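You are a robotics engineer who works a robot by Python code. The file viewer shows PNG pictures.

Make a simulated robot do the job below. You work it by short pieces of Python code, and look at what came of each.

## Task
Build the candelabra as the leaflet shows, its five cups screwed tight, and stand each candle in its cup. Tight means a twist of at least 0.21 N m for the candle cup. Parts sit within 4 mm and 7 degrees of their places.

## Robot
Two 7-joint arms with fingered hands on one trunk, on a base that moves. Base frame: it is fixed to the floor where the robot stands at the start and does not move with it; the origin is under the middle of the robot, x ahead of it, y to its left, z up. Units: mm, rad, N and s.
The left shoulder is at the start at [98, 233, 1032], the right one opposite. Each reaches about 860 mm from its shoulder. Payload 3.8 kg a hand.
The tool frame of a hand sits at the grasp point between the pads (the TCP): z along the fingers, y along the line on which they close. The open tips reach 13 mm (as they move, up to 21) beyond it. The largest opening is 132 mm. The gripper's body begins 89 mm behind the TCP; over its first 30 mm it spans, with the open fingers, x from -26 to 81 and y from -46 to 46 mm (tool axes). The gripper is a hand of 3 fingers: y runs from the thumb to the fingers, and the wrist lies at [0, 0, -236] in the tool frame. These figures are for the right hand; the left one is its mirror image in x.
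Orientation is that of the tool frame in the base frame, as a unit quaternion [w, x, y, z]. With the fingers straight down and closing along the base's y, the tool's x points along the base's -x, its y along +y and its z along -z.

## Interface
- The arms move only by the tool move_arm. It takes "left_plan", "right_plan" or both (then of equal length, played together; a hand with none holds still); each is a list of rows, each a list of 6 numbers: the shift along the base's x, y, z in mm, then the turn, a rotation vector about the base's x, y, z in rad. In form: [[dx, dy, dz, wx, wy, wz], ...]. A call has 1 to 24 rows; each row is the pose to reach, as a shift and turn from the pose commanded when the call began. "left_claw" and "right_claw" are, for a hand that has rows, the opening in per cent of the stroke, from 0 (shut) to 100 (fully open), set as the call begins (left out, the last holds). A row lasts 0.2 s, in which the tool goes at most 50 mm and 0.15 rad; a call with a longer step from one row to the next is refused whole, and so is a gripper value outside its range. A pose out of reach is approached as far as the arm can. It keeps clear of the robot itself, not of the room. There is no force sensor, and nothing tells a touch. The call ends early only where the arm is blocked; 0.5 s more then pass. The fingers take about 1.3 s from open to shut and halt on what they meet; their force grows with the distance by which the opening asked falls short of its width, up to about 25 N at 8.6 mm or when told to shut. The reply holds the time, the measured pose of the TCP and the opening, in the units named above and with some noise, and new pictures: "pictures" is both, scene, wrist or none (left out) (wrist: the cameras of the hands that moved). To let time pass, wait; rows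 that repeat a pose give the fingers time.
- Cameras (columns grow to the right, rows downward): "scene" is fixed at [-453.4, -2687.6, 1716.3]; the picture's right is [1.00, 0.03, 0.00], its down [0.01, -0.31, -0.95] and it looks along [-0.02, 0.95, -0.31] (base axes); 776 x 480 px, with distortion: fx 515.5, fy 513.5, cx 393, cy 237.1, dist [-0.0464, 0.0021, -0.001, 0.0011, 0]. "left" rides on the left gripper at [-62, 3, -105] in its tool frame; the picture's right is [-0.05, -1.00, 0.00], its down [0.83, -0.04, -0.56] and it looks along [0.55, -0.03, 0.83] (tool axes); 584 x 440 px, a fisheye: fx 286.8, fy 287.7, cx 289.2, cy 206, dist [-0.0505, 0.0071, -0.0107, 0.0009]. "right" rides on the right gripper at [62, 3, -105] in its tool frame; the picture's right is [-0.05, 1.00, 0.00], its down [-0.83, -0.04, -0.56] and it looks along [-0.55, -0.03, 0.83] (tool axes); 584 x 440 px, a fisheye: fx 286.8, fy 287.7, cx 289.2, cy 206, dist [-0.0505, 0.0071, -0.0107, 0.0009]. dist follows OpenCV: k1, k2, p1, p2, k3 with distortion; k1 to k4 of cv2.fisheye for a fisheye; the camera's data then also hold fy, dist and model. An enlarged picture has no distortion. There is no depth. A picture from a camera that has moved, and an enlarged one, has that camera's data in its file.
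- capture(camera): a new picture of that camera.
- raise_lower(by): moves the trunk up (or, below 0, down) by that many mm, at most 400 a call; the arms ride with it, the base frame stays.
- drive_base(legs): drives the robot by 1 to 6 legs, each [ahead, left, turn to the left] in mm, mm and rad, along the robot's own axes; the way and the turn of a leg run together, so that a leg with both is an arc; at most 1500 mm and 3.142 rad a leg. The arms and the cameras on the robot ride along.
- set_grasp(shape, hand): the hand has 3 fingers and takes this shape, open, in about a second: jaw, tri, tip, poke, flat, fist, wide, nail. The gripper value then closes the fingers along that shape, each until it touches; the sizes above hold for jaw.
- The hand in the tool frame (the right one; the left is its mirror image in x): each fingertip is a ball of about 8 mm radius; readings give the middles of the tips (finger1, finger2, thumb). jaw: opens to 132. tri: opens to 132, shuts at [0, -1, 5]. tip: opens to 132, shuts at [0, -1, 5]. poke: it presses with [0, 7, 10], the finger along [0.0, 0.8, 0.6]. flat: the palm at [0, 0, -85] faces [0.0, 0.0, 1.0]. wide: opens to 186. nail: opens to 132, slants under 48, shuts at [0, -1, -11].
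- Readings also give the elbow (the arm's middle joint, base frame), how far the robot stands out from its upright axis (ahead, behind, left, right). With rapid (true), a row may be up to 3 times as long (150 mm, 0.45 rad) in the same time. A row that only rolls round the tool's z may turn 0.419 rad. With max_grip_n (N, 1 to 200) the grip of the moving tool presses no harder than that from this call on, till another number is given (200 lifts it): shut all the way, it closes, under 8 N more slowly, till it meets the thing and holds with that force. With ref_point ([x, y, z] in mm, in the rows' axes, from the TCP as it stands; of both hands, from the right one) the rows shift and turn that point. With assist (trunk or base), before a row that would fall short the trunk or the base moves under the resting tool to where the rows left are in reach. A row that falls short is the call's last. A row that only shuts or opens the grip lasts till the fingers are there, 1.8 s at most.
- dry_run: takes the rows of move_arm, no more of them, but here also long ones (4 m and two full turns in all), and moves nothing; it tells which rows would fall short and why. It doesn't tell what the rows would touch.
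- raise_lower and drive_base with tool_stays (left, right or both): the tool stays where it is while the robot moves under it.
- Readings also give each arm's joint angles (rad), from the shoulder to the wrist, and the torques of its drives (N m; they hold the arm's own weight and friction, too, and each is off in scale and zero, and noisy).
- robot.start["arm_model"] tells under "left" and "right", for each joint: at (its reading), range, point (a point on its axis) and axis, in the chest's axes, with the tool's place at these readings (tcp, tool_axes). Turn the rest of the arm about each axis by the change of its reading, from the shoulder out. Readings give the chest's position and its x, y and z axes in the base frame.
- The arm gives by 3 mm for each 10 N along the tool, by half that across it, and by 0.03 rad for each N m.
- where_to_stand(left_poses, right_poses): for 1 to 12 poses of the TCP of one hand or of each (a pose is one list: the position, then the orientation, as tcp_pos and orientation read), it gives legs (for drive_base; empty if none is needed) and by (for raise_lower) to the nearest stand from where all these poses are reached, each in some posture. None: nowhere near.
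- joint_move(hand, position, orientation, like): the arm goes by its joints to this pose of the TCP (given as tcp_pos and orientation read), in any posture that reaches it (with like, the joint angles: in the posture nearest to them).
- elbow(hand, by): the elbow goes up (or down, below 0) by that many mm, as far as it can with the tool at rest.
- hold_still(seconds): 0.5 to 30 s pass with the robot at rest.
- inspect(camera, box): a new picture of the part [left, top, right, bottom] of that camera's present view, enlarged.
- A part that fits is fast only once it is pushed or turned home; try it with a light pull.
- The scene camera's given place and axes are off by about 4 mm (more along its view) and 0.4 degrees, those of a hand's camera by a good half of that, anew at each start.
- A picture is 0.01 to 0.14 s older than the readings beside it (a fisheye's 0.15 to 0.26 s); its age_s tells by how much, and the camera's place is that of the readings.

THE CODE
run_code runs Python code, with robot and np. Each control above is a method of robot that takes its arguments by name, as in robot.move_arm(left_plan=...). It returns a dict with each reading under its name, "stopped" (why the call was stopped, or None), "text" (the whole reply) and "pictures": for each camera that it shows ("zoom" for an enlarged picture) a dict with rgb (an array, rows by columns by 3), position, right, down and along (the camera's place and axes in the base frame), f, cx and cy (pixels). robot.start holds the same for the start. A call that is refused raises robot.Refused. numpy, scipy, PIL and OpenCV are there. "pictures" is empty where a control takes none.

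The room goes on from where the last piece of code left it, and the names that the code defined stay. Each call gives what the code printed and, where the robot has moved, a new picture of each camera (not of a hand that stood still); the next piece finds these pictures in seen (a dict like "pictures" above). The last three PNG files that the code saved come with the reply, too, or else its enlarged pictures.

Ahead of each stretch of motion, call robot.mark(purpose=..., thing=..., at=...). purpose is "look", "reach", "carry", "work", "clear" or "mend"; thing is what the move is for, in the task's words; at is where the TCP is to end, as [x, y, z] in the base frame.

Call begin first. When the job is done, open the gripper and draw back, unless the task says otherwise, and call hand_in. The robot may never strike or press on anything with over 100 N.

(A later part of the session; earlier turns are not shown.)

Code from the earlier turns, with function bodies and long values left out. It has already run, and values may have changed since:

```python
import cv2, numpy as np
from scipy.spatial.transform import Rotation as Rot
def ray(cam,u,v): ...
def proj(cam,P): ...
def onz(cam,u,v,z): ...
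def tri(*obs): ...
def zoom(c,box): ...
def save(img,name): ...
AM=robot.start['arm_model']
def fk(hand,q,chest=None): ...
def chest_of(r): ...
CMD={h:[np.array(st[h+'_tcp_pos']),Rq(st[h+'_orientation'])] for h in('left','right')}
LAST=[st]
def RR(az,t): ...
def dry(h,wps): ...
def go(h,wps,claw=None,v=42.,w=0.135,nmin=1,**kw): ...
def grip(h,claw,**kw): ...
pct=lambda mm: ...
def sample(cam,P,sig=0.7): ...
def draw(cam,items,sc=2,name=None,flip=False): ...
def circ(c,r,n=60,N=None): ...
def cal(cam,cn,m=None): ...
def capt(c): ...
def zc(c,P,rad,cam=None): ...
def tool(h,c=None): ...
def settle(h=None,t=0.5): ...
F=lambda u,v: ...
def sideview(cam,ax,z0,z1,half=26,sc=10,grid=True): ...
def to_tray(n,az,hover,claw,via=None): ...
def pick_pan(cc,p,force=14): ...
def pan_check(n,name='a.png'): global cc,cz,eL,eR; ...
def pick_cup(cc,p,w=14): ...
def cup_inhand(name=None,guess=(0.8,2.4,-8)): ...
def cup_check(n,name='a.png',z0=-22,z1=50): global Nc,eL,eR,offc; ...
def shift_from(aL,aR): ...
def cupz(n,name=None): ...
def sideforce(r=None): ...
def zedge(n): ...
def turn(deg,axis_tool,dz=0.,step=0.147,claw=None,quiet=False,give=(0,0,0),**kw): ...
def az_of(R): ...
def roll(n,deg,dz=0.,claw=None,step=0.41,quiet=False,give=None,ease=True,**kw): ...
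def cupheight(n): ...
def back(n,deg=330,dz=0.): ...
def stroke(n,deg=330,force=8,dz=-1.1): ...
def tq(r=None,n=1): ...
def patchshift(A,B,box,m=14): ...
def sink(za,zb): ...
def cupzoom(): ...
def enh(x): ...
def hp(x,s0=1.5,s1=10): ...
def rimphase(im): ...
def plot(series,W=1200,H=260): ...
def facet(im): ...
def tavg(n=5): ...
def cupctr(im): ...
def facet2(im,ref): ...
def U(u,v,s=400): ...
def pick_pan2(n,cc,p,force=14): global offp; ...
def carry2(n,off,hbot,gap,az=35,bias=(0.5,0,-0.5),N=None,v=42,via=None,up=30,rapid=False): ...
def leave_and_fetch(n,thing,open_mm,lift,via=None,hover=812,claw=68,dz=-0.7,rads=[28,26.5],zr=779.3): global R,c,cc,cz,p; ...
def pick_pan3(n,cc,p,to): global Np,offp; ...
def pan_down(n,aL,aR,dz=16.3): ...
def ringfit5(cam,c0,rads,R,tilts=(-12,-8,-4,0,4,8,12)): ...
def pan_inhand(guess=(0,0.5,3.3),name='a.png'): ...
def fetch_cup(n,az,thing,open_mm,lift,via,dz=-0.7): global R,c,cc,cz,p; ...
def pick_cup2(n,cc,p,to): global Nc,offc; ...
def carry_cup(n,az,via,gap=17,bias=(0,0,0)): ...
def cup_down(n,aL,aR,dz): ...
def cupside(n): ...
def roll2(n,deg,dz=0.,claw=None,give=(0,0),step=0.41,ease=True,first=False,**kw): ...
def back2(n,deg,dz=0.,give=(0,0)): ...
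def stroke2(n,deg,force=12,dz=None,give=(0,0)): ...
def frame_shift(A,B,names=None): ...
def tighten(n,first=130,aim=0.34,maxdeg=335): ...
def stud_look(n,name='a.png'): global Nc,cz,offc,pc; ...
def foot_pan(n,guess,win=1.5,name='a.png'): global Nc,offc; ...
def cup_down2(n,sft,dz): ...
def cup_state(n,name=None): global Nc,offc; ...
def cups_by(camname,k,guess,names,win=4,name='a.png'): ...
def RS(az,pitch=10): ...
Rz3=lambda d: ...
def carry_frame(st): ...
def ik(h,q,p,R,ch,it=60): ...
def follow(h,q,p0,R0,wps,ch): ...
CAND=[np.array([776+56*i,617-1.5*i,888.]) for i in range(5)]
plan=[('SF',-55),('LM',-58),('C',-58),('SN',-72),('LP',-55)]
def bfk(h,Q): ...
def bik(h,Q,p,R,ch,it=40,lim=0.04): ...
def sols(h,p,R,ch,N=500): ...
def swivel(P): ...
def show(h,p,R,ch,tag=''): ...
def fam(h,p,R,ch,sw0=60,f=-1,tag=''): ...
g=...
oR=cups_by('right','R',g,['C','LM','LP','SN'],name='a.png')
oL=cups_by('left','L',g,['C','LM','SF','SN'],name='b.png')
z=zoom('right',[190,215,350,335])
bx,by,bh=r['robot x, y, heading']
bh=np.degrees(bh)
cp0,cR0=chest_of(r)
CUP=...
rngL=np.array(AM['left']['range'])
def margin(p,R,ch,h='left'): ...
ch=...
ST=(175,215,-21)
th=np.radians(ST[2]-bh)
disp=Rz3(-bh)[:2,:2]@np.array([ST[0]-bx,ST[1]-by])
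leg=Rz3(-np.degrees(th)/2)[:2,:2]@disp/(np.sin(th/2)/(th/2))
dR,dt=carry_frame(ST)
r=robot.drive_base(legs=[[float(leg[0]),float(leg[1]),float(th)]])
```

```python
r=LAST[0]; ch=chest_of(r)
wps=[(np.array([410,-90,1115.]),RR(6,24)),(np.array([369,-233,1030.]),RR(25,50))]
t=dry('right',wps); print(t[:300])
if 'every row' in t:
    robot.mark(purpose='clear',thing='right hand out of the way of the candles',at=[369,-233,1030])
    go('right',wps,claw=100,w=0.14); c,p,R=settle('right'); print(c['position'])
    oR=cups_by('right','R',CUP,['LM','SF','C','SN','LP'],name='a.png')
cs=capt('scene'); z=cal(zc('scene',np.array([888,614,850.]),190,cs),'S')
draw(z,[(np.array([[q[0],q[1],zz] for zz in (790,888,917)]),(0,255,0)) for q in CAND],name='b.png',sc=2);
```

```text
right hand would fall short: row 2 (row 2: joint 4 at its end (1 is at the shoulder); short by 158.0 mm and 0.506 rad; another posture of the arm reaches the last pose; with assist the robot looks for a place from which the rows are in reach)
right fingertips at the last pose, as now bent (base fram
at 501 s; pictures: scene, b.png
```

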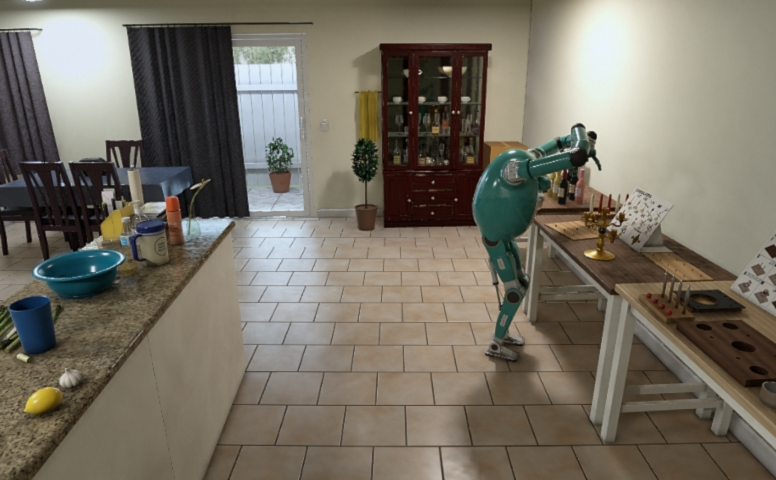

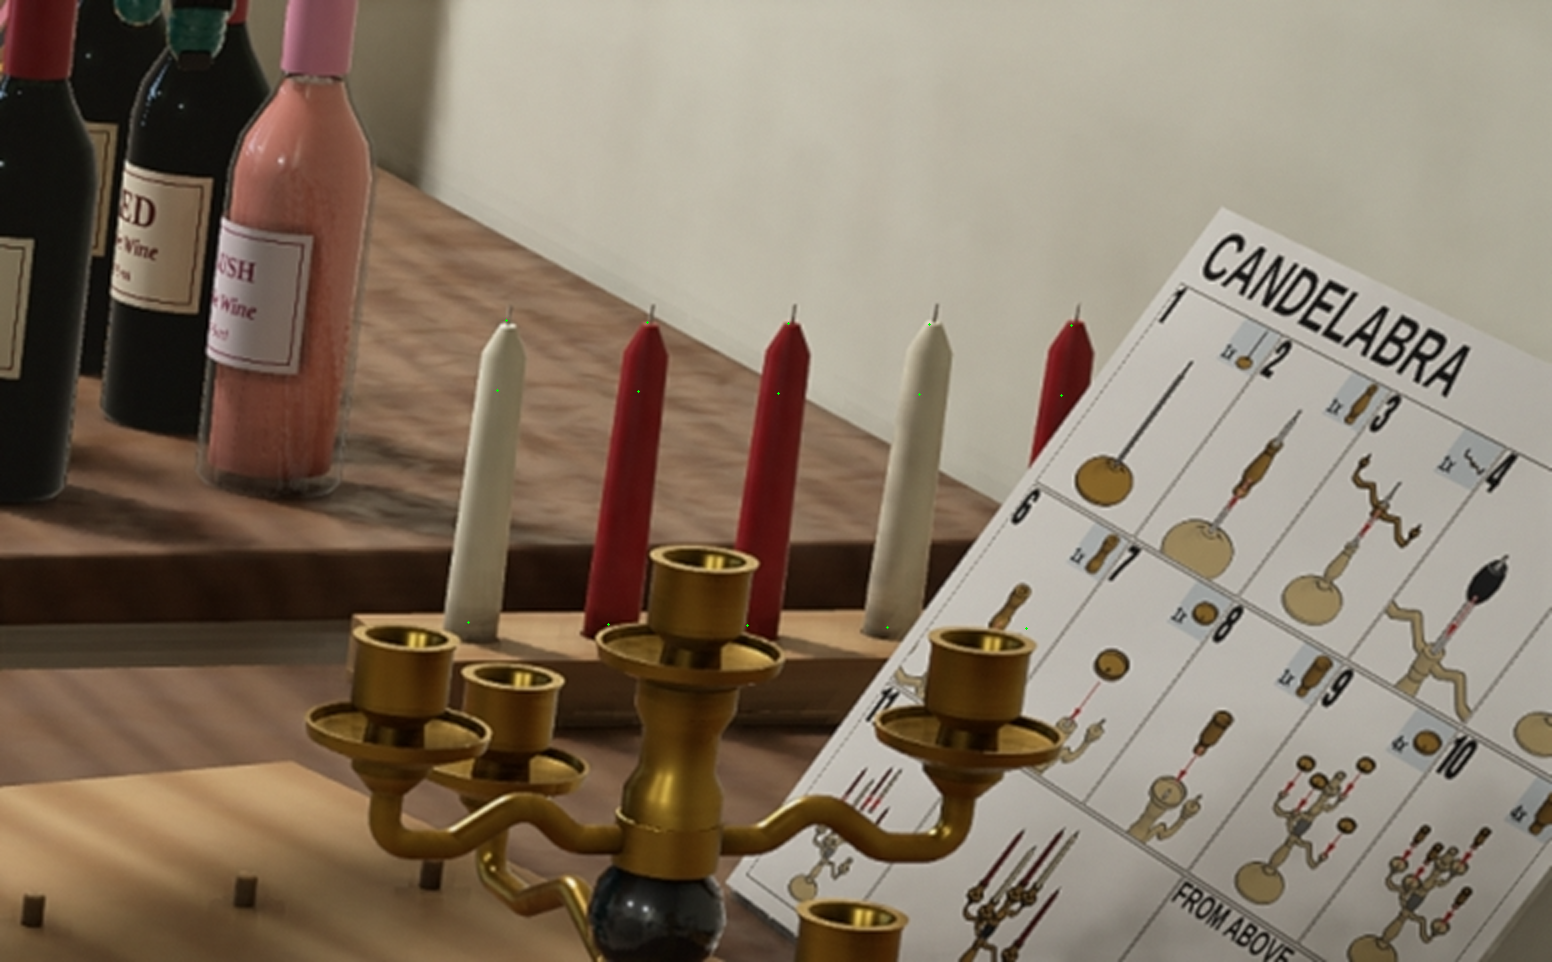

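```python
opts={
 'a':[(np.array([440,-120,1135.]),RR(8,6)),(np.array([410,-230,1075.]),RR(28,26)),(np.array([363,-224,1030.]),RR(40,50))],
 'b':[(np.array([440,-120,1135.]),RR(8,4)),(np.array([400,-220,1065.]),RR(30,20)),(np.array([350,-238,1020.]),RR(38,42))],
 'c':[(np.array([450,-150,1120.]),RR(15,8)),(np.array([442,-346,1020.]),RR(57,50))],
}
for k,w in opts.items(): print(k,dry('right',w)[:230])
```

```text
a every row is in reach
right fingertips at the last pose, as now bent (base frame): [[339.0, -201.0, 1017.0], [350.0, -191.0, 1036.0], [386.0, -247.0, 1027.0]]
b every row is in reach
right fingertips at the last pose, as now bent (base frame): [[325.0, -216.0, 1008.0], [339.0, -205.0, 1024.0], [372.0, -262.0, 1017.0]]
c every row is in reach
right fingertips at the last pose, as now bent (base frame): [[412.0, -331.0, 1007.0], [420.0, -318.0, 1026.0], [470.0, -361.0, 1017.0]]
at 501 s; pictures: scene
```

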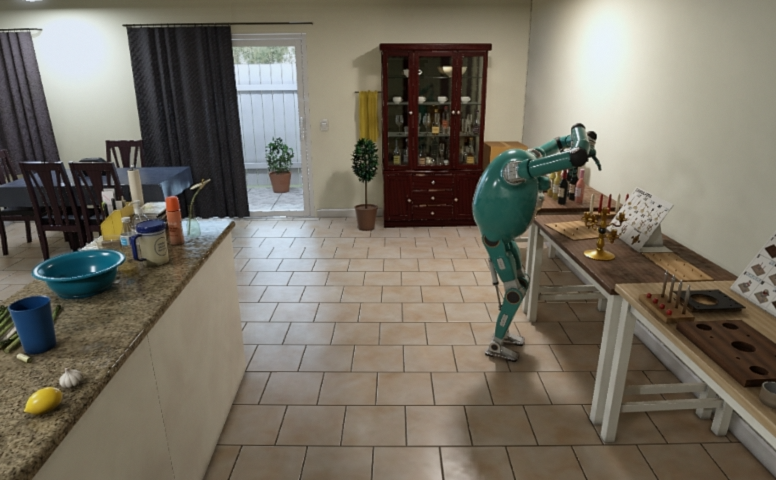

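```python
wps=[(np.array([438,-110,1135.]),RR(8,6)),(np.array([405,-215,1075.]),RR(28,26)),(np.array([360,-226,1030.]),RR(38,49))]
t=dry('right',wps); print(t[:100])
if 'every row' in t:
    robot.mark(purpose='clear',thing='right hand out of the way of the candles',at=[360,-226,1030])
    go('right',wps,claw=100,w=0.14); c,p,R=settle('right'); print(c['position'],LAST[0]['right_elbow'])
    oR=cups_by('right','R',CUP,['LM','SF','C','SN','LP'],name='a.png')
r=LAST[0]; ch=chest_of(r)
pre=CAND[0]-110*RS(38,12)[:,2]+[0,0,10]; print(pre)
for sw0 in (20,35,50): qs=fam('left',pre,RS(38,12),ch,sw0)
```

```text
every row is in reach
right fingertips at the last pose, as now bent (base frame): [[336.0, -203.0, 
right t 503.8 stopped None tcp [ 360.3 -225.8 1030.5] err [0.3 0.2 0.5] rot err deg [ 0.   -0.12  0.07] w 131.6
   tips [[12.2, 74.0, 4.8], [-11.8, 74.0, 5.0], [-0.2, -74.7, 4.3]] q [1.56, 2.299, -1.662, 2.244, 2.669, -0.768, -2.925] tau [1.35, 3.22, 6.05, -1.48, 0.43, 0.11, 0.09]
right true [ 361.09 -226.81 1030.28] err [ 1.09 -0.81  0.28] rot [-0.1  -0.03 -0.08] w 131.6 [[12.2, 74.0, 4.8], [-11.8, 74.0, 5.0], [-0.2, -74.7, 4.3]] tau [1.57, 3.12, 5.9, -1.26, 0.46, 0.21, 0.16]
[ 264.8 -298.1 1052.6] [-54.8, -266.7, 1285.6]
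LM [ 579.1 -264.4  944. ] 1.14
SF [ 663.9 -133.4  994. ] 0.68
C [ 571.3 -132.  1020. ] 0.56
SN [ 482.3 -132.4  994. ] 1.05
LP [564.7  -4.  944.3] 0.94
[691.213 550.757 920.87 ]
 [691. 551. 921.] d 296 sw 23 [-0.06  0.28  0.07  2.34 -0.86 -1.34  2.57] elbow [265. 539. 856.]
 [691. 551. 921.] d 296 sw 36 [-0.06  0.49 -0.03  2.34 -0.81 -1.5   2.72] elbow [290. 591. 879.]
 [691. 551. 921.] d 296 sw 48 [-0.05  0.67 -0.13  2.35 -0.74 -1.65  2.86] elbow [319. 631. 909.]
at 504 s; pictures: scene, right, a.png
```

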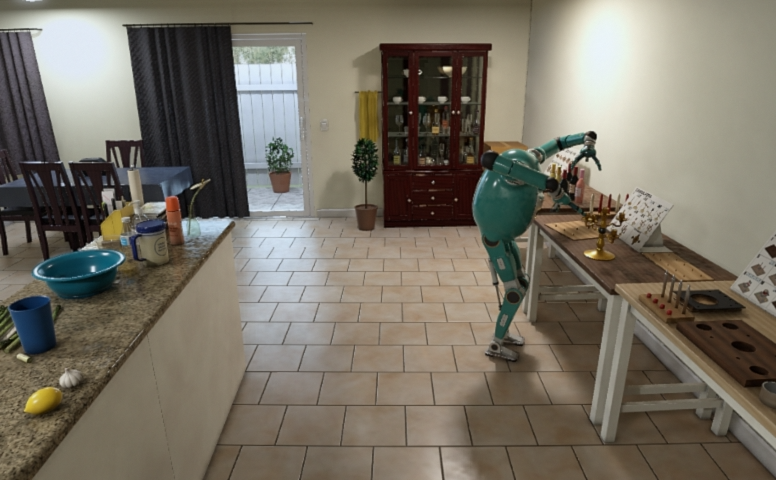

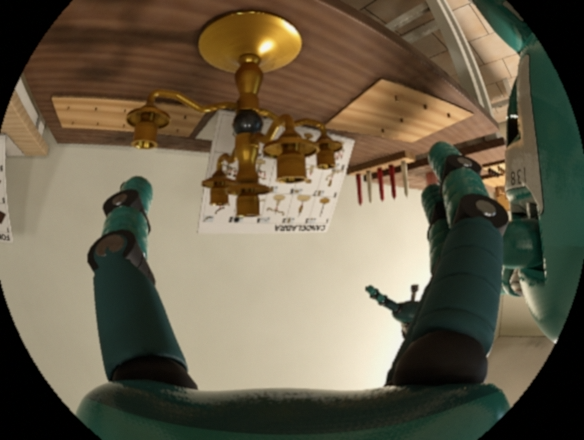

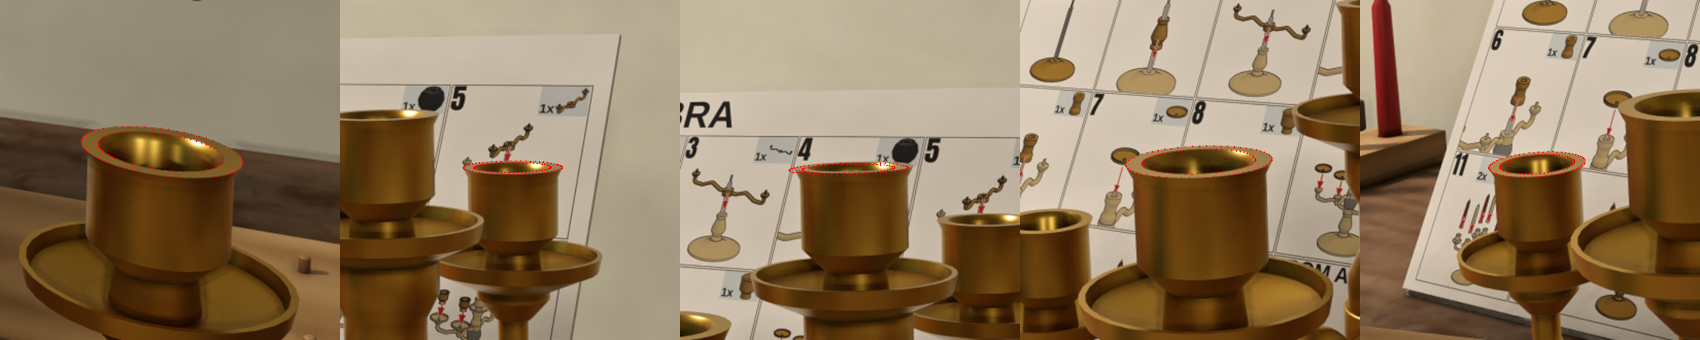

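```python
q0=np.array(LAST[0]['left_joint angles']); like=np.array([-0.06,0.42,0.0,2.34,-0.83,-1.45,2.67])
Q,e,P=bik('left',like[None],pre,RS(38,12),ch); like=Q[0]; print(like,e)
for t in np.linspace(0,1,11):
    T,R_,pts,_=fk('left',q0+(like-q0)*t,ch); print(round(t,1),T.round(0),'z',R_[:,2].round(2),'elbow',pts[3].round(0),'wrist',pts[5].round(0))
cr=capt('right'); z=cal(zc('right',np.array([850,614,860.]),230,cr),'R')
draw(z,[(np.array([[q[0],q[1],zz] for zz in (790,888,917)]),(0,255,0)) for q in CAND],name='b.png',sc=2,flip=True);
```

```text
[-0.063  0.42   0.004  2.344 -0.831 -1.452  2.671] [0.]
0.0 [ 565.  211. 1163.] z [-0.28 -0.71 -0.64] elbow [ 526.  647. 1232.] wrist [ 631.  379. 1315.]
0.1 [ 569.  159. 1169.] z [-0.28 -0.86 -0.43] elbow [ 544.  635. 1194.] wrist [ 636.  361. 1272.]
0.2 [ 582.  123. 1184.] z [-0.23 -0.96 -0.19] elbow [ 553.  625. 1150.] wrist [ 635.  348. 1229.]
0.3 [ 607.  107. 1202.] z [-0.1  -0.99  0.06] elbow [ 552.  617. 1103.] wrist [ 630.  341. 1187.]
0.4 [ 645.  114. 1215.] z [ 0.1  -0.95  0.28] elbow [ 540.  611. 1055.] wrist [ 622.  339. 1148.]
0.5 [ 693.  146. 1214.] z [ 0.35 -0.83  0.43] elbow [ 517.  607. 1009.] wrist [ 610.  342. 1112.]
0.6 [ 742.  202. 1191.] z [ 0.62 -0.62  0.48] elbow [484. 603. 966.] wrist [ 595.  348. 1078.]
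0.7 [ 777.  278. 1144.] z [ 0.84 -0.34  0.41] elbow [442. 598. 929.] wrist [ 578.  359. 1047.]
0.8 [ 786.  369. 1077.] z [ 0.97 -0.02  0.25] elbow [393. 593. 901.] wrist [ 558.  373. 1018.]
0.9 [759. 464. 999.] z [0.95 0.31 0.03] elbow [338. 585. 881.] wrist [535. 390. 993.]
1.0 [691. 551. 921.] z [ 0.77  0.6  -0.21] elbow [281. 575. 871.] wrist [509. 409. 970.]
at 504 s; pictures: b.png
```

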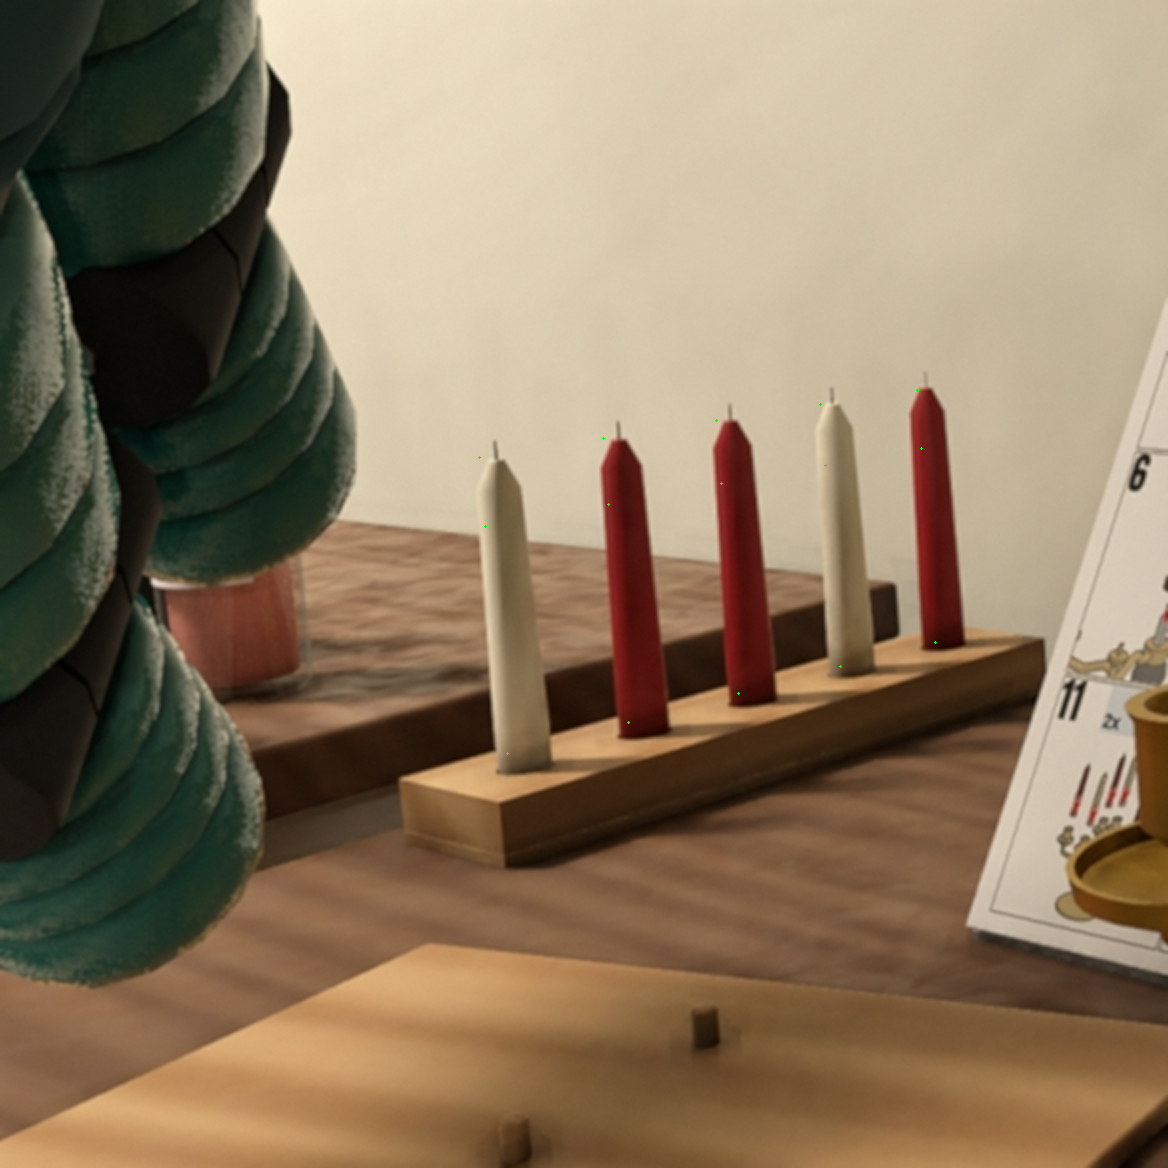

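```python
def quat(R): q=Rot.from_matrix(R).as_quat(); return [float(q[3]),float(q[0]),float(q[1]),float(q[2])]
CAND=[q+[5,-4,0] for q in CAND]; pre=CAND[0]-110*RS(38,12)[:,2]+[0,0,5]
robot.mark(purpose='reach',thing='white candle',at=[float(x) for x in CAND[0]])
r=robot.joint_move(hand='left',position=[float(x) for x in pre],orientation=quat(RS(38,12)),like=[float(x) for x in like]); LAST[0]=r; print(r['text'])
CMD['left']=[pre.copy(),RS(38,12)]
c,p,R=settle('left')
z=cal(zc('left',CAND[1]-[20,0,40],130,c),'L')
draw(z,[(np.array([[q[0],q[1],zz] for zz in (785,888,917)]),(0,255,0)) for q in CAND],name='b.png',sc=2);
```

```text
time_s: 508.4
left_tcp_pos: [694.3, 547.8, 916.4]
left_orientation: [0.594, -0.253, 0.736, 0.204]
left_width: 131.8
left_shape: jaw
left_fingertips: [[-11.6, 74.3, 4.8], [12.0, 73.9, 4.5], [-0.3, -76.3, 4.1]]
left_joint angles: [-0.049, 0.545, -0.077, 2.32, -0.798, -1.546, 2.779]
left_joint torques: [2.66, 5.52, 2.11, 8.35, -0.7, -0.09, -0.4]
left_elbow: [302.1, 599.5, 887.9]
right_tcp_pos: [360.3, -225.8, 1030.3]
right_orientation: [0.391, -0.298, 0.86, 0.136]
right_width: 131.6
right_shape: jaw
right_fingertips: [[12.2, 74.0, 4.8], [-11.8, 74.0, 5.0], [-0.2, -74.7, 4.3]]
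right_joint angles: [1.557, 2.293, -1.662, 2.241, 2.665, -0.768, -2.922]
right_joint torques: [1.67, 3.52, 5.81, -1.28, 0.48, 0.2, 0.09]
right_elbow: [-55.1, -266.3, 1286.8]
trunk travel left (down, up): [-461.0, 20.0]
robot x, y, heading: [177.4, 211.0, -0.371]
stands out: [440.0, 280.0, 557.0, 596.0]
chest position: [179.3, 212.5, 1166.4]
chest axes: [[0.9086, -0.3581, -0.215], [0.3666, 0.9304, 0.0], [0.2001, -0.0788, 0.9766]]
left true [695.59 547.4  915.85] err [-0.62  0.64 -0.02] rot [ 0.02  0.39 -0.06] w 131.8 [[-11.6, 74.3, 4.8], [12.0, 73.9, 4.5], [-0.3, -76.3, 4.1]] tau [2.45, 5.5, 1.93, 8.25, -0.58, -0.04, -0.38]
at 509 s; pictures: scene, left, b.png
```

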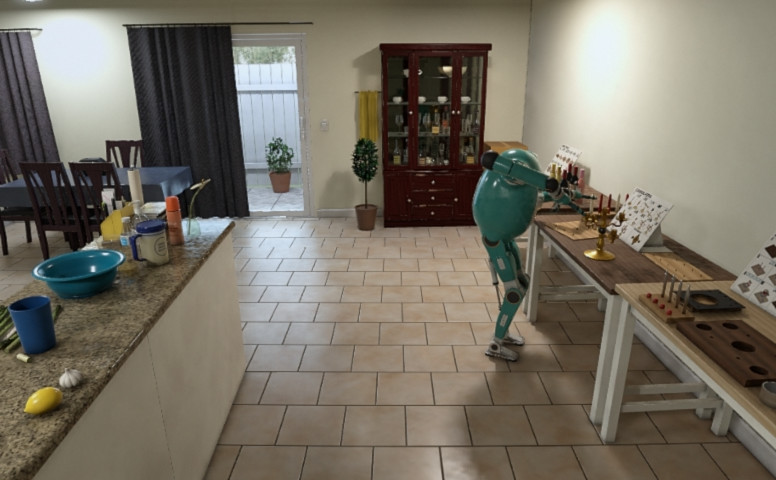

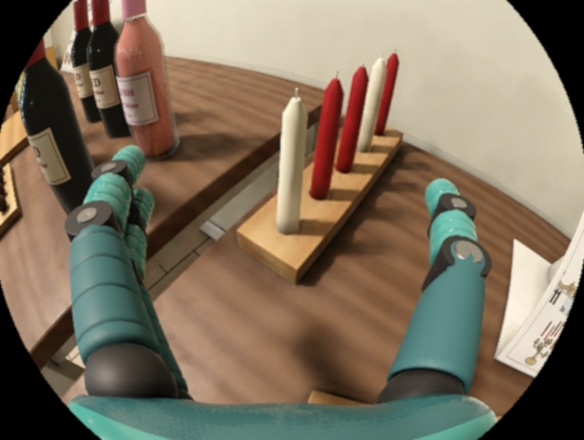

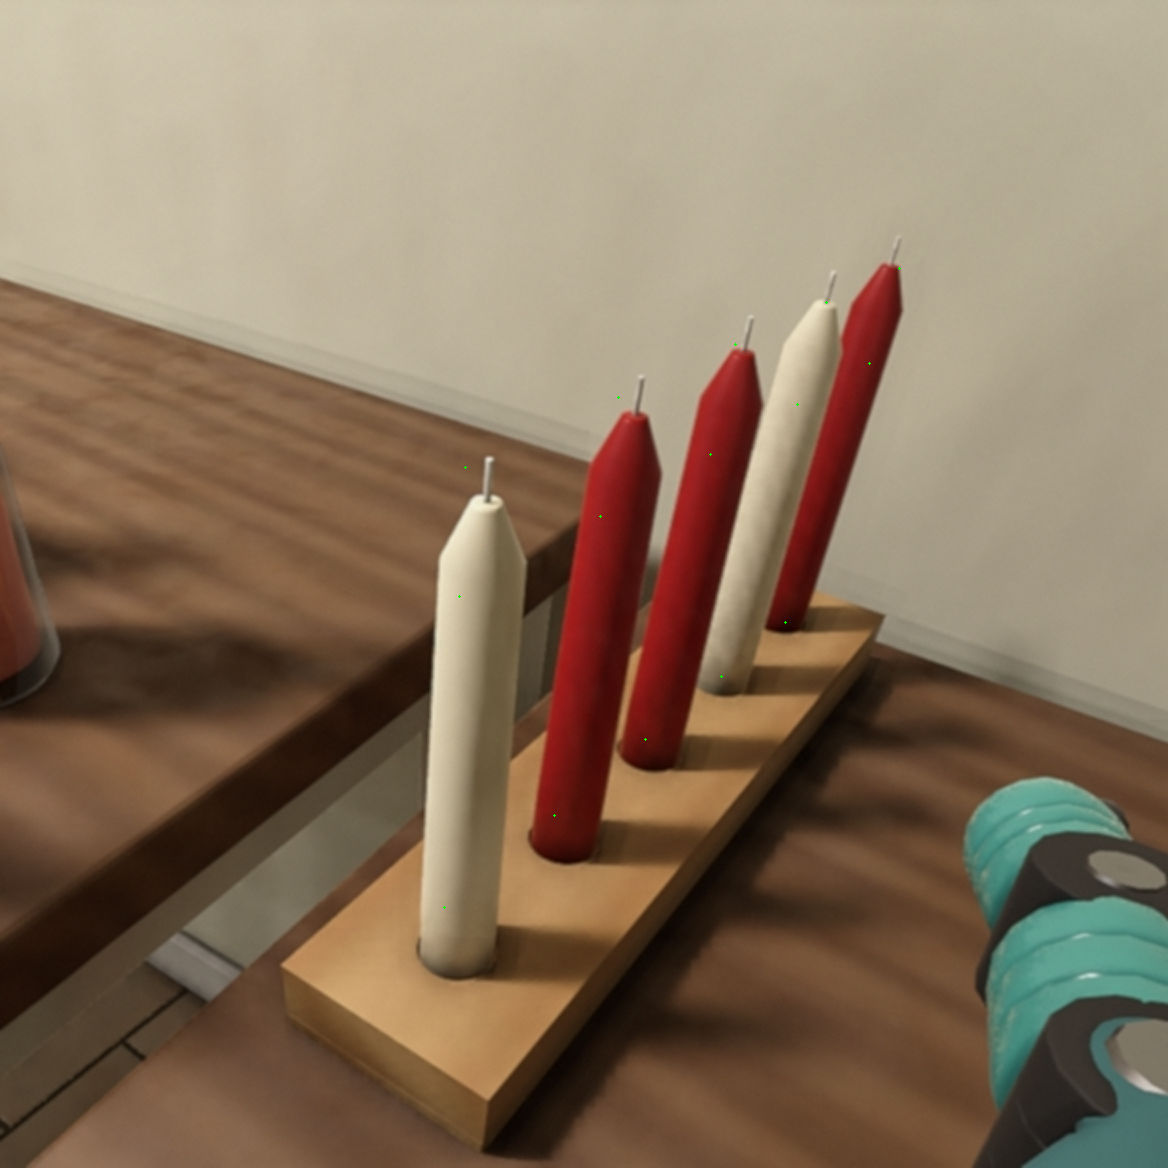

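```python
zL=z; zS=cal(zc('scene',np.array([888,614,850.]),190,cs),'S'); zR=cal(zc('right',np.array([850,614,860.]),230,cr),'R')
H2=lambda u,v:((u+.5)/2-.5,(v+.5)/2-.5)
tL=[(486,501),(636,414),(743,350),(826,301),(890,264)]; tS=[(509,324),(650,322),(792,322),(934,321),(1076,321)]; tR=[(496,460),(620,439),(731,420),(833,403),(927,387)]
hL=[(458,950),(566,838),(653,750),(724,678),(786,617)]; hS=[(470,635),(612,634),(754,633),(891,632),None]; hR=[(524,769),(644,733),(753,701),(851,672),(942,646)]
TOP=[];HOLE=[]
for i in range(5):
    P,e=tri((zL,*H2(*tL[i])),(zS,*H2(*tS[i])),(zR,*F(*tR[i]))); P2,e2=tri((zL,*H2(*tL[i])),(zS,*H2(*tS[i]))); TOP.append(P2)
    ob=[(zL,*H2(*hL[i])),(zR,*F(*hR[i]))]+([(zS,*H2(*hS[i]))] if hS[i] else []); Hh,e3=tri(*ob); HOLE.append(Hh)
    print(i,'top',P.round(1),e,P2.round(1),e2,'hole',Hh.round(1),e3)
for u,v in((150,150),(115,135),(75,215)): print('bottle foot',onz(cal(c,'L'),u,v,760).round(0))
```

```text
0 top [771.9 600.2 917.8] [0.9, 1.7, 1.4] [770.4 599.3 918.8] [1.0, 1.0] hole [769.8 597.4 788.4] [1.4, 1.6, 1.8]
1 top [829.1 601.6 918.4] [0.7, 2.0, 1.8] [827.4 601.  919.4] [1.0, 1.0] hole [828.4 600.5 788.4] [0.9, 1.2, 1.5]
2 top [886.8 604.3 918.3] [0.4, 1.6, 1.6] [885.4 604.1 919.1] [0.7, 0.7] hole [886.5 602.9 788.5] [0.7, 0.9, 1.4]
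3 top [944.3 606.6 918.5] [0.3, 1.5, 1.6] [943.1 606.5 919.2] [0.5, 0.5] hole [942.9 604.7 789. ] [0.1, 1.0, 1.0]
4 top [1002.2  609.2  918.3] [0.4, 1.4, 1.6] [1001.   609.3  918.8] [0.4, 0.4] hole [1000.3  606.3  788.9] [1.0, 1.0]
bottle foot [763. 872. 760.]
bottle foot [743. 987. 760.]
bottle foot [606. 841. 760.]
at 509 s; pictures: 1342_zoom.png, 1343_zoom.png
```

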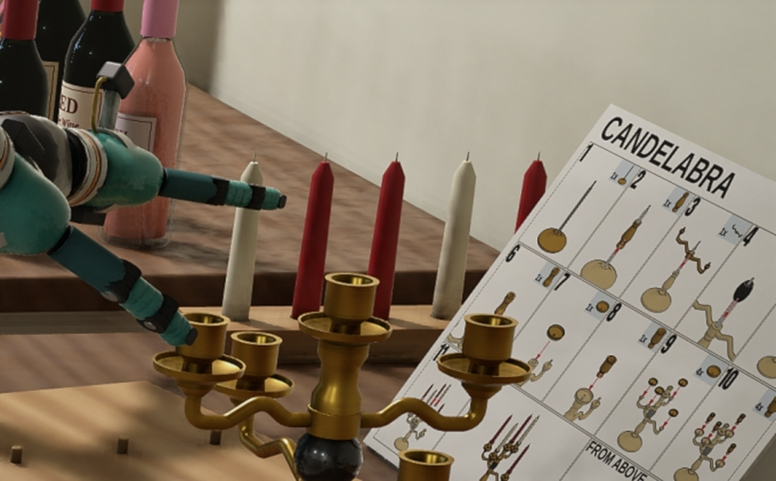

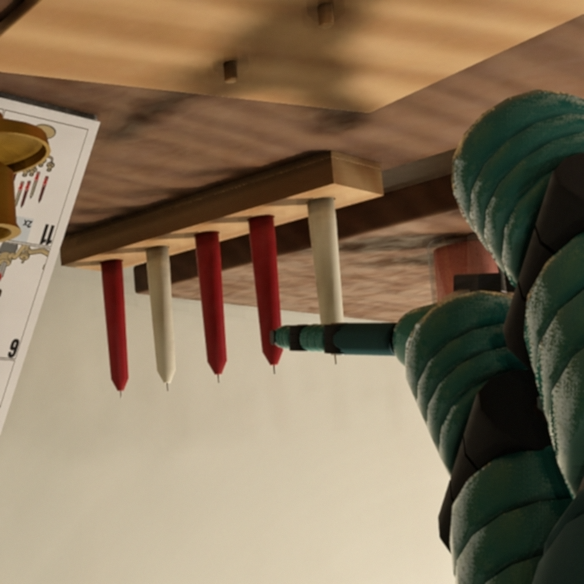

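```python
TOP=[np.array([771.0+57.5*i,599.6+2.4*i,918.5]) for i in range(5)]; HOLE=[np.array([770.2+57.6*i,597.8+2.3*i,788.4]) for i in range(5)]
ZG=883.
def cand_at(i,z): return HOLE[i]+(TOP[i]-HOLE[i])*(z-HOLE[i][2])/(TOP[i][2]-HOLE[i][2])
GO=np.array([0,-0.3,4.0])
Rg=RS(38,12); tgt=cand_at(0,ZG)-Rg@GO
r=go('left',[(tgt-40*Rg[:,2],Rg),(tgt,Rg)],claw=pct(46),v=24)
c,p,R=settle('left'); print(LAST[0]['left_elbow'])
z=cal(zc('left',cand_at(0,872),72,c),'L')
draw(z,[(np.array([cand_at(0,zz) for zz in (788.4,820,850,883,918.5)]),(0,255,0)),(circ(cand_at(0,902),9),(255,0,0)),(circ(HOLE[0],11),(255,0,0))],name='b.png',sc=2);
```

```text
left t 510.4 stopped None tcp [766.  597.4 884.1] err [-1.5  0.5  0.3] rot err deg [-0.06  0.17 -0.16] w 60.3
   tips [[-11.6, 32.5, 5.2], [12.0, 35.2, 6.0], [-0.3, -42.5, 4.0]] q [0.038, 0.401, 0.182, 2.037, -0.745, -1.185, 2.695] tau [3.63, 7.06, 1.8, 8.31, -0.44, -0.01, -0.37]
left true [766.47 596.68 884.72] err [-1.04 -0.25  0.89] rot [-0.12  0.15  0.01] w 47.9 [[-12.2, 30.9, 5.2], [11.7, 32.5, 6.1], [-0.4, -34.5, 5.0]] tau [3.48, 6.95, 1.84, 8.74, -0.53, 0.03, -0.32]
[311.8, 559.9, 865.2]
at 511 s; pictures: scene, left, b.png
```

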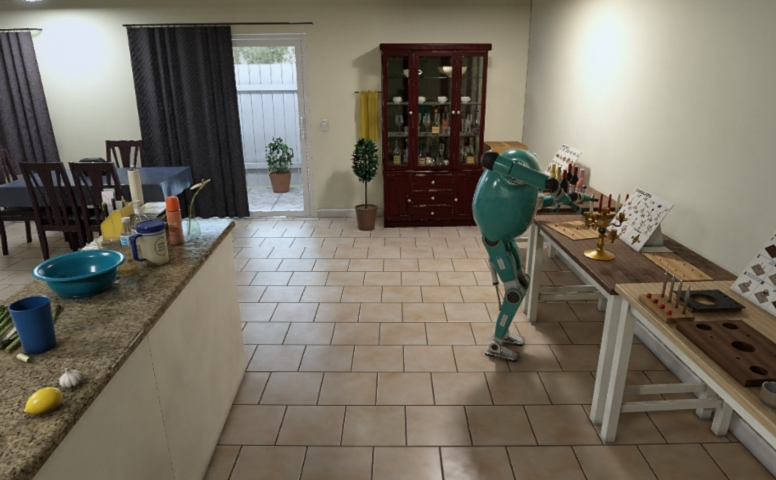

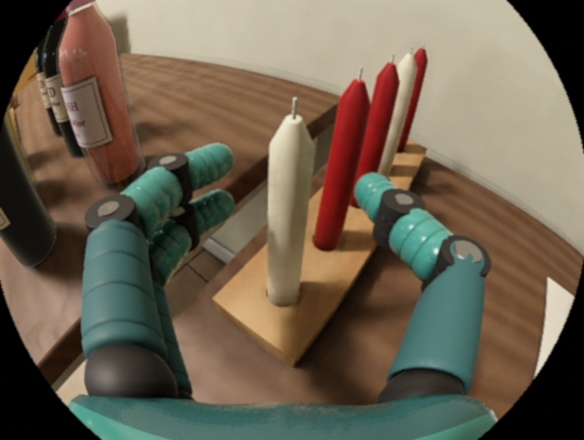

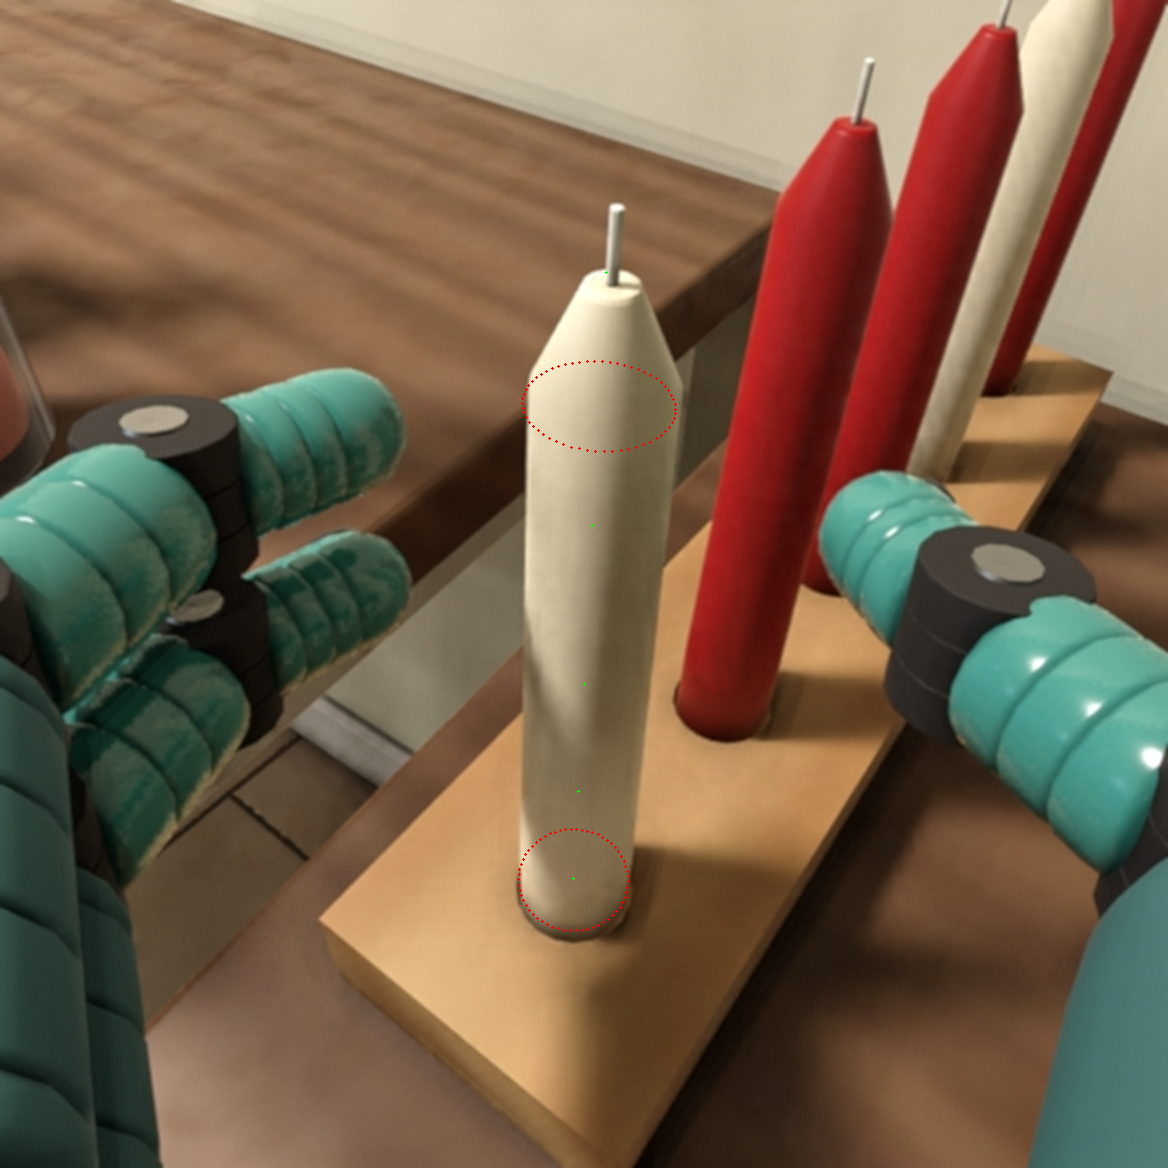

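```python
z_a=z
print(tri((zL,*H2(486,501)),(z,*H2(612,286))),tri((zL,*H2(458,950)),(z,*H2(575,886))), onz(z,*H2(575,886),788.4), onz(z,*H2(612,286),918.5))
r=grip('left',0,max_grip_n=10)
robot.mark(purpose='carry',thing='white candle',at=[657,-134,1089])
p0,Rg=CMD['left']
r=go('left',[(p0+[0,0,36],Rg)],v=12)
c,p,R=settle('left')
z=cal(zc('left',p+[0,0,-25],78,c),'L'); a=draw(z,[],sc=2)
cr=capt('right'); zr=cal(zc('right',p+[0,0,-40],100,cr),'R'); b,_,_=sideview(zr,p,p[2]-130,p[2]+55,45,6.3)
save(np.hstack([a[:b.shape[0]],b]),'b.png')
```

```text
(array([766.897, 596.401, 919.759]), [0.6, 0.6]) (array([768.571, 596.925, 788.516]), [0.7, 0.7]) [769.046 596.375 788.4  ] [769.077 597.302 918.5  ]
left t 513.0 stopped None tcp [766.1 597.5 883.8] err [-1.4  0.6 -0. ] rot err deg [-0.09  0.23 -0.19] w 13.5
   tips [[-11.6, 13.7, 4.2], [11.8, 14.7, 4.6], [0.6, -15.5, 4.2]] q [0.038, 0.401, 0.182, 2.037, -0.744, -1.187, 2.695] tau [3.72, 7.09, 1.59, 8.66, -0.49, -0.01, -0.37]
left t 514.2 stopped None tcp [767.5 598.  919.1] err [-0.   1.1 -0.7] rot err deg [-0.14  0.23  0.1 ] w 13.6
   tips [[-11.6, 13.7, 4.2], [11.8, 14.7, 4.6], [0.6, -15.5, 4.2]] q [0.066, 0.422, 0.222, 2.119, -0.674, -1.253, 2.592] tau [4.23, 7.61, 2.06, 8.76, -0.65, 0.12, -0.37]
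left true [767.84 598.17 920.46] err [0.33 1.24 0.63] rot [ 0.04  0.24 -0.1 ] w 13.6 [[-11.6, 13.7, 4.2], [11.8, 14.7, 4.6], [0.6, -15.5, 4.2]] tau [3.59, 6.93, 1.99, 8.52, -0.6, 0.15, -0.32]
at 515 s; pictures: scene, left, b.png
```

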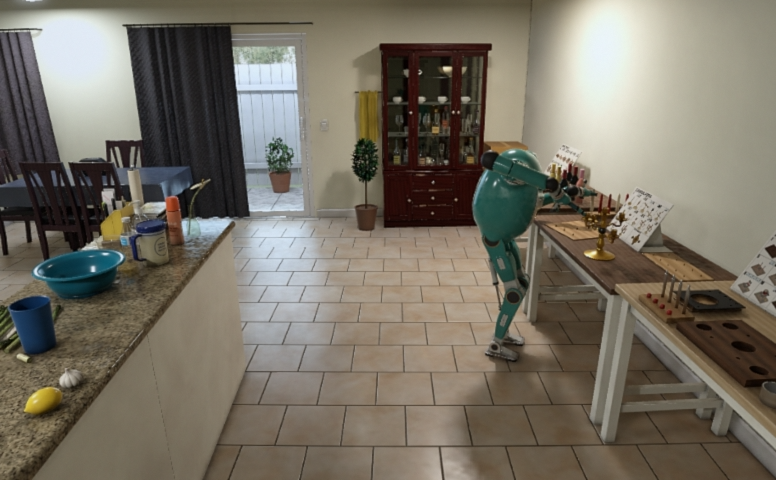

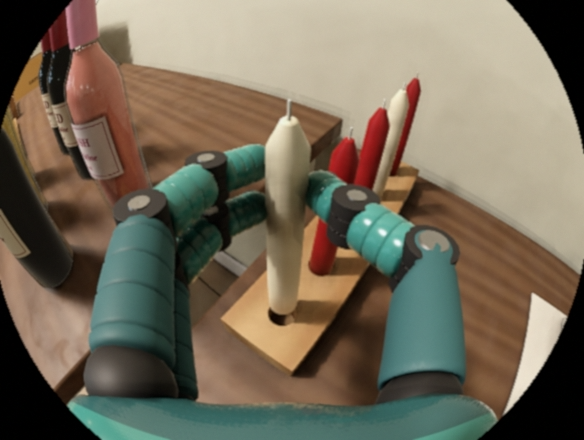

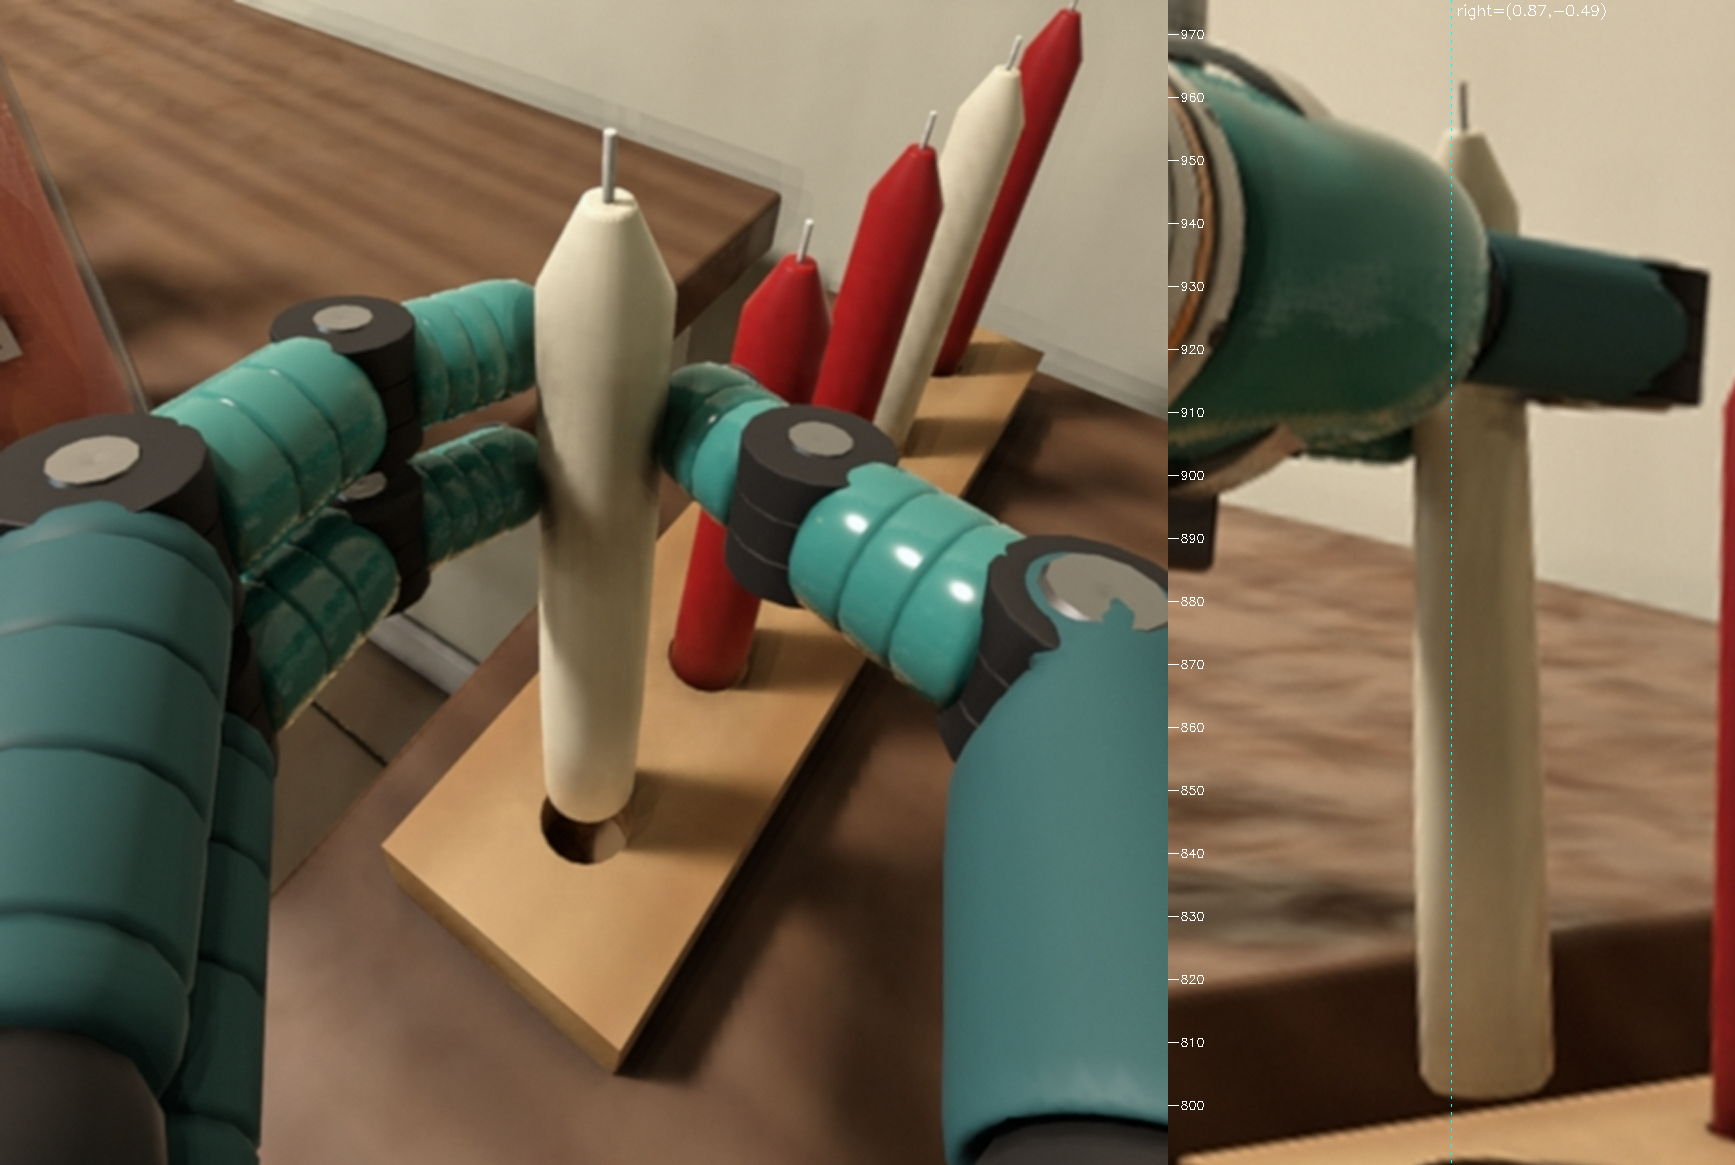

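```python
from scipy.optimize import least_squares
LC=150.5; RC=[10.7,9.0]
def rprof(s,rc=None):
    rc=rc or RC; return np.interp(s,[0,20,135],[rc[0],rc[0],rc[1]])
def sil(cam,B,N,ss,win=2.5):
    out=[]
    for s in ss:
        C_=B+N*s; v=C_-cam['position']; e=np.cross(v,N); e/=np.linalg.norm(e)
        for sg in(1,-1):
            t=np.arange(-win,win+.01,0.1); P=C_+sg*e*(rprof(s)+t)[:,None]
            uv=proj(cam,P); h,w=cam['rgb'].shape[:2]
            if uv.min()<2 or uv[:,0].max()>w-3 or uv[:,1].max()>h-3: continue
            I=np.mean([sample(cam,P+N*k) for k in(-1,0,1)],0); g=np.linalg.norm(I[4:]-I[:-4],axis=1); g=np.convolve(g,np.ones(3)/3,'same'); k=np.argmax(g)
            if 1<k<len(g)-2 and g[k]>7:
                wv=np.clip(g-0.6*g[k],0,None)*(abs(np.arange(len(g))-k)<8); tt=(wv*t[2:-2]).sum()/wv.sum()
                q=C_+sg*e*(rprof(s)+tt); d=q-cam['position']; out.append((cam['position'],d/np.linalg.norm(d),s,sg,q))
    return out
def fit_candle(cams,B,N,ss,extra=None,free_r=False,wins=(3.5,1.5,0.9)):
    for win in wins:
        E=sum([sil(cm,B,N,s_,win) for cm,s_ in zip(cams,ss)],[])
        O=np.array([x[0] for x in E]);D=np.array([x[1] for x in E]);Sv=np.array([x[2] for x in E]);SG=np.array([x[3] for x in E])
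        def res(x):
            Bq=B+x[:3]; Nq=N+[x[3],x[4],0]; Nq/=np.linalg.norm(Nq); n=np.cross(D,Nq); n/=np.linalg.norm(n,axis=1)[:,None]
            rc=[RC[0]+x[5],RC[1]+x[6]]
            f=((O-Bq)*n).sum(1)*SG-rprof(Sv,rc)
            return np.r_[f,extra(Bq,Nq) if extra else [],x[2]*0.05,x[:2]*0.01,x[5:]*(0.1 if free_r else 100)]
        so=least_squares(res,np.zeros(7),loss='soft_l1',f_scale=0.15); x=so.x
        B=B+x[:3]; N=N+[x[3],x[4],0]; N/=np.linalg.norm(N)
    return B,N,np.median(abs(so.fun[:len(E)])),E,x[5:]
def raydist(cam,u,v,P):
    o,d=ray(cam,u,v); w=P-o; return w-d*(w@d)
B0=np.array([p[0]+4,p[1]+1,803.5]); N0=np.array([-0.015,0.012,1.]); N0/=np.linalg.norm(N0)
ex=lambda B,N:np.r_[3*raydist(z,*H2(608,203),B+LC*N),1.5*raydist(z,*H2(589,783),B),0.7*((R.T@(B+116*N-p))[2]-3)]
B,N,e,E,dr=fit_candle([z],B0,N0,[np.r_[8:92:3,128:134:2]],extra=ex,free_r=True)
print('base',B.round(1),'N',N.round(3),e,dr,ex(B,N).round(1),'in hand',(R.T@(B-p)).round(1),(R.T@N).round(3))
print('tilt along right view',N@np.array([0.87,-0.49,0]))
draw(z,[(np.array([x[4] for x in E]),(255,0,0)),(circ(B,10.7,40,N),(0,255,0)),(circ(B+135*N,9,40,N),(0,255,0))],name='b.png',sc=2);
```

```text
base [771.2 598.6 802.9] N [-0.011  0.011  1.   ] 0.0959048494237722 [-0.068 -0.044] [-0.1  0.1 -0.  -0.1  0.2  0.  -0. ] in hand [114.3  -2.1  27.6] [-0.977  0.018 -0.212]
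tilt along right view -0.014837607513968992
at 515 s; pictures: b.png
```

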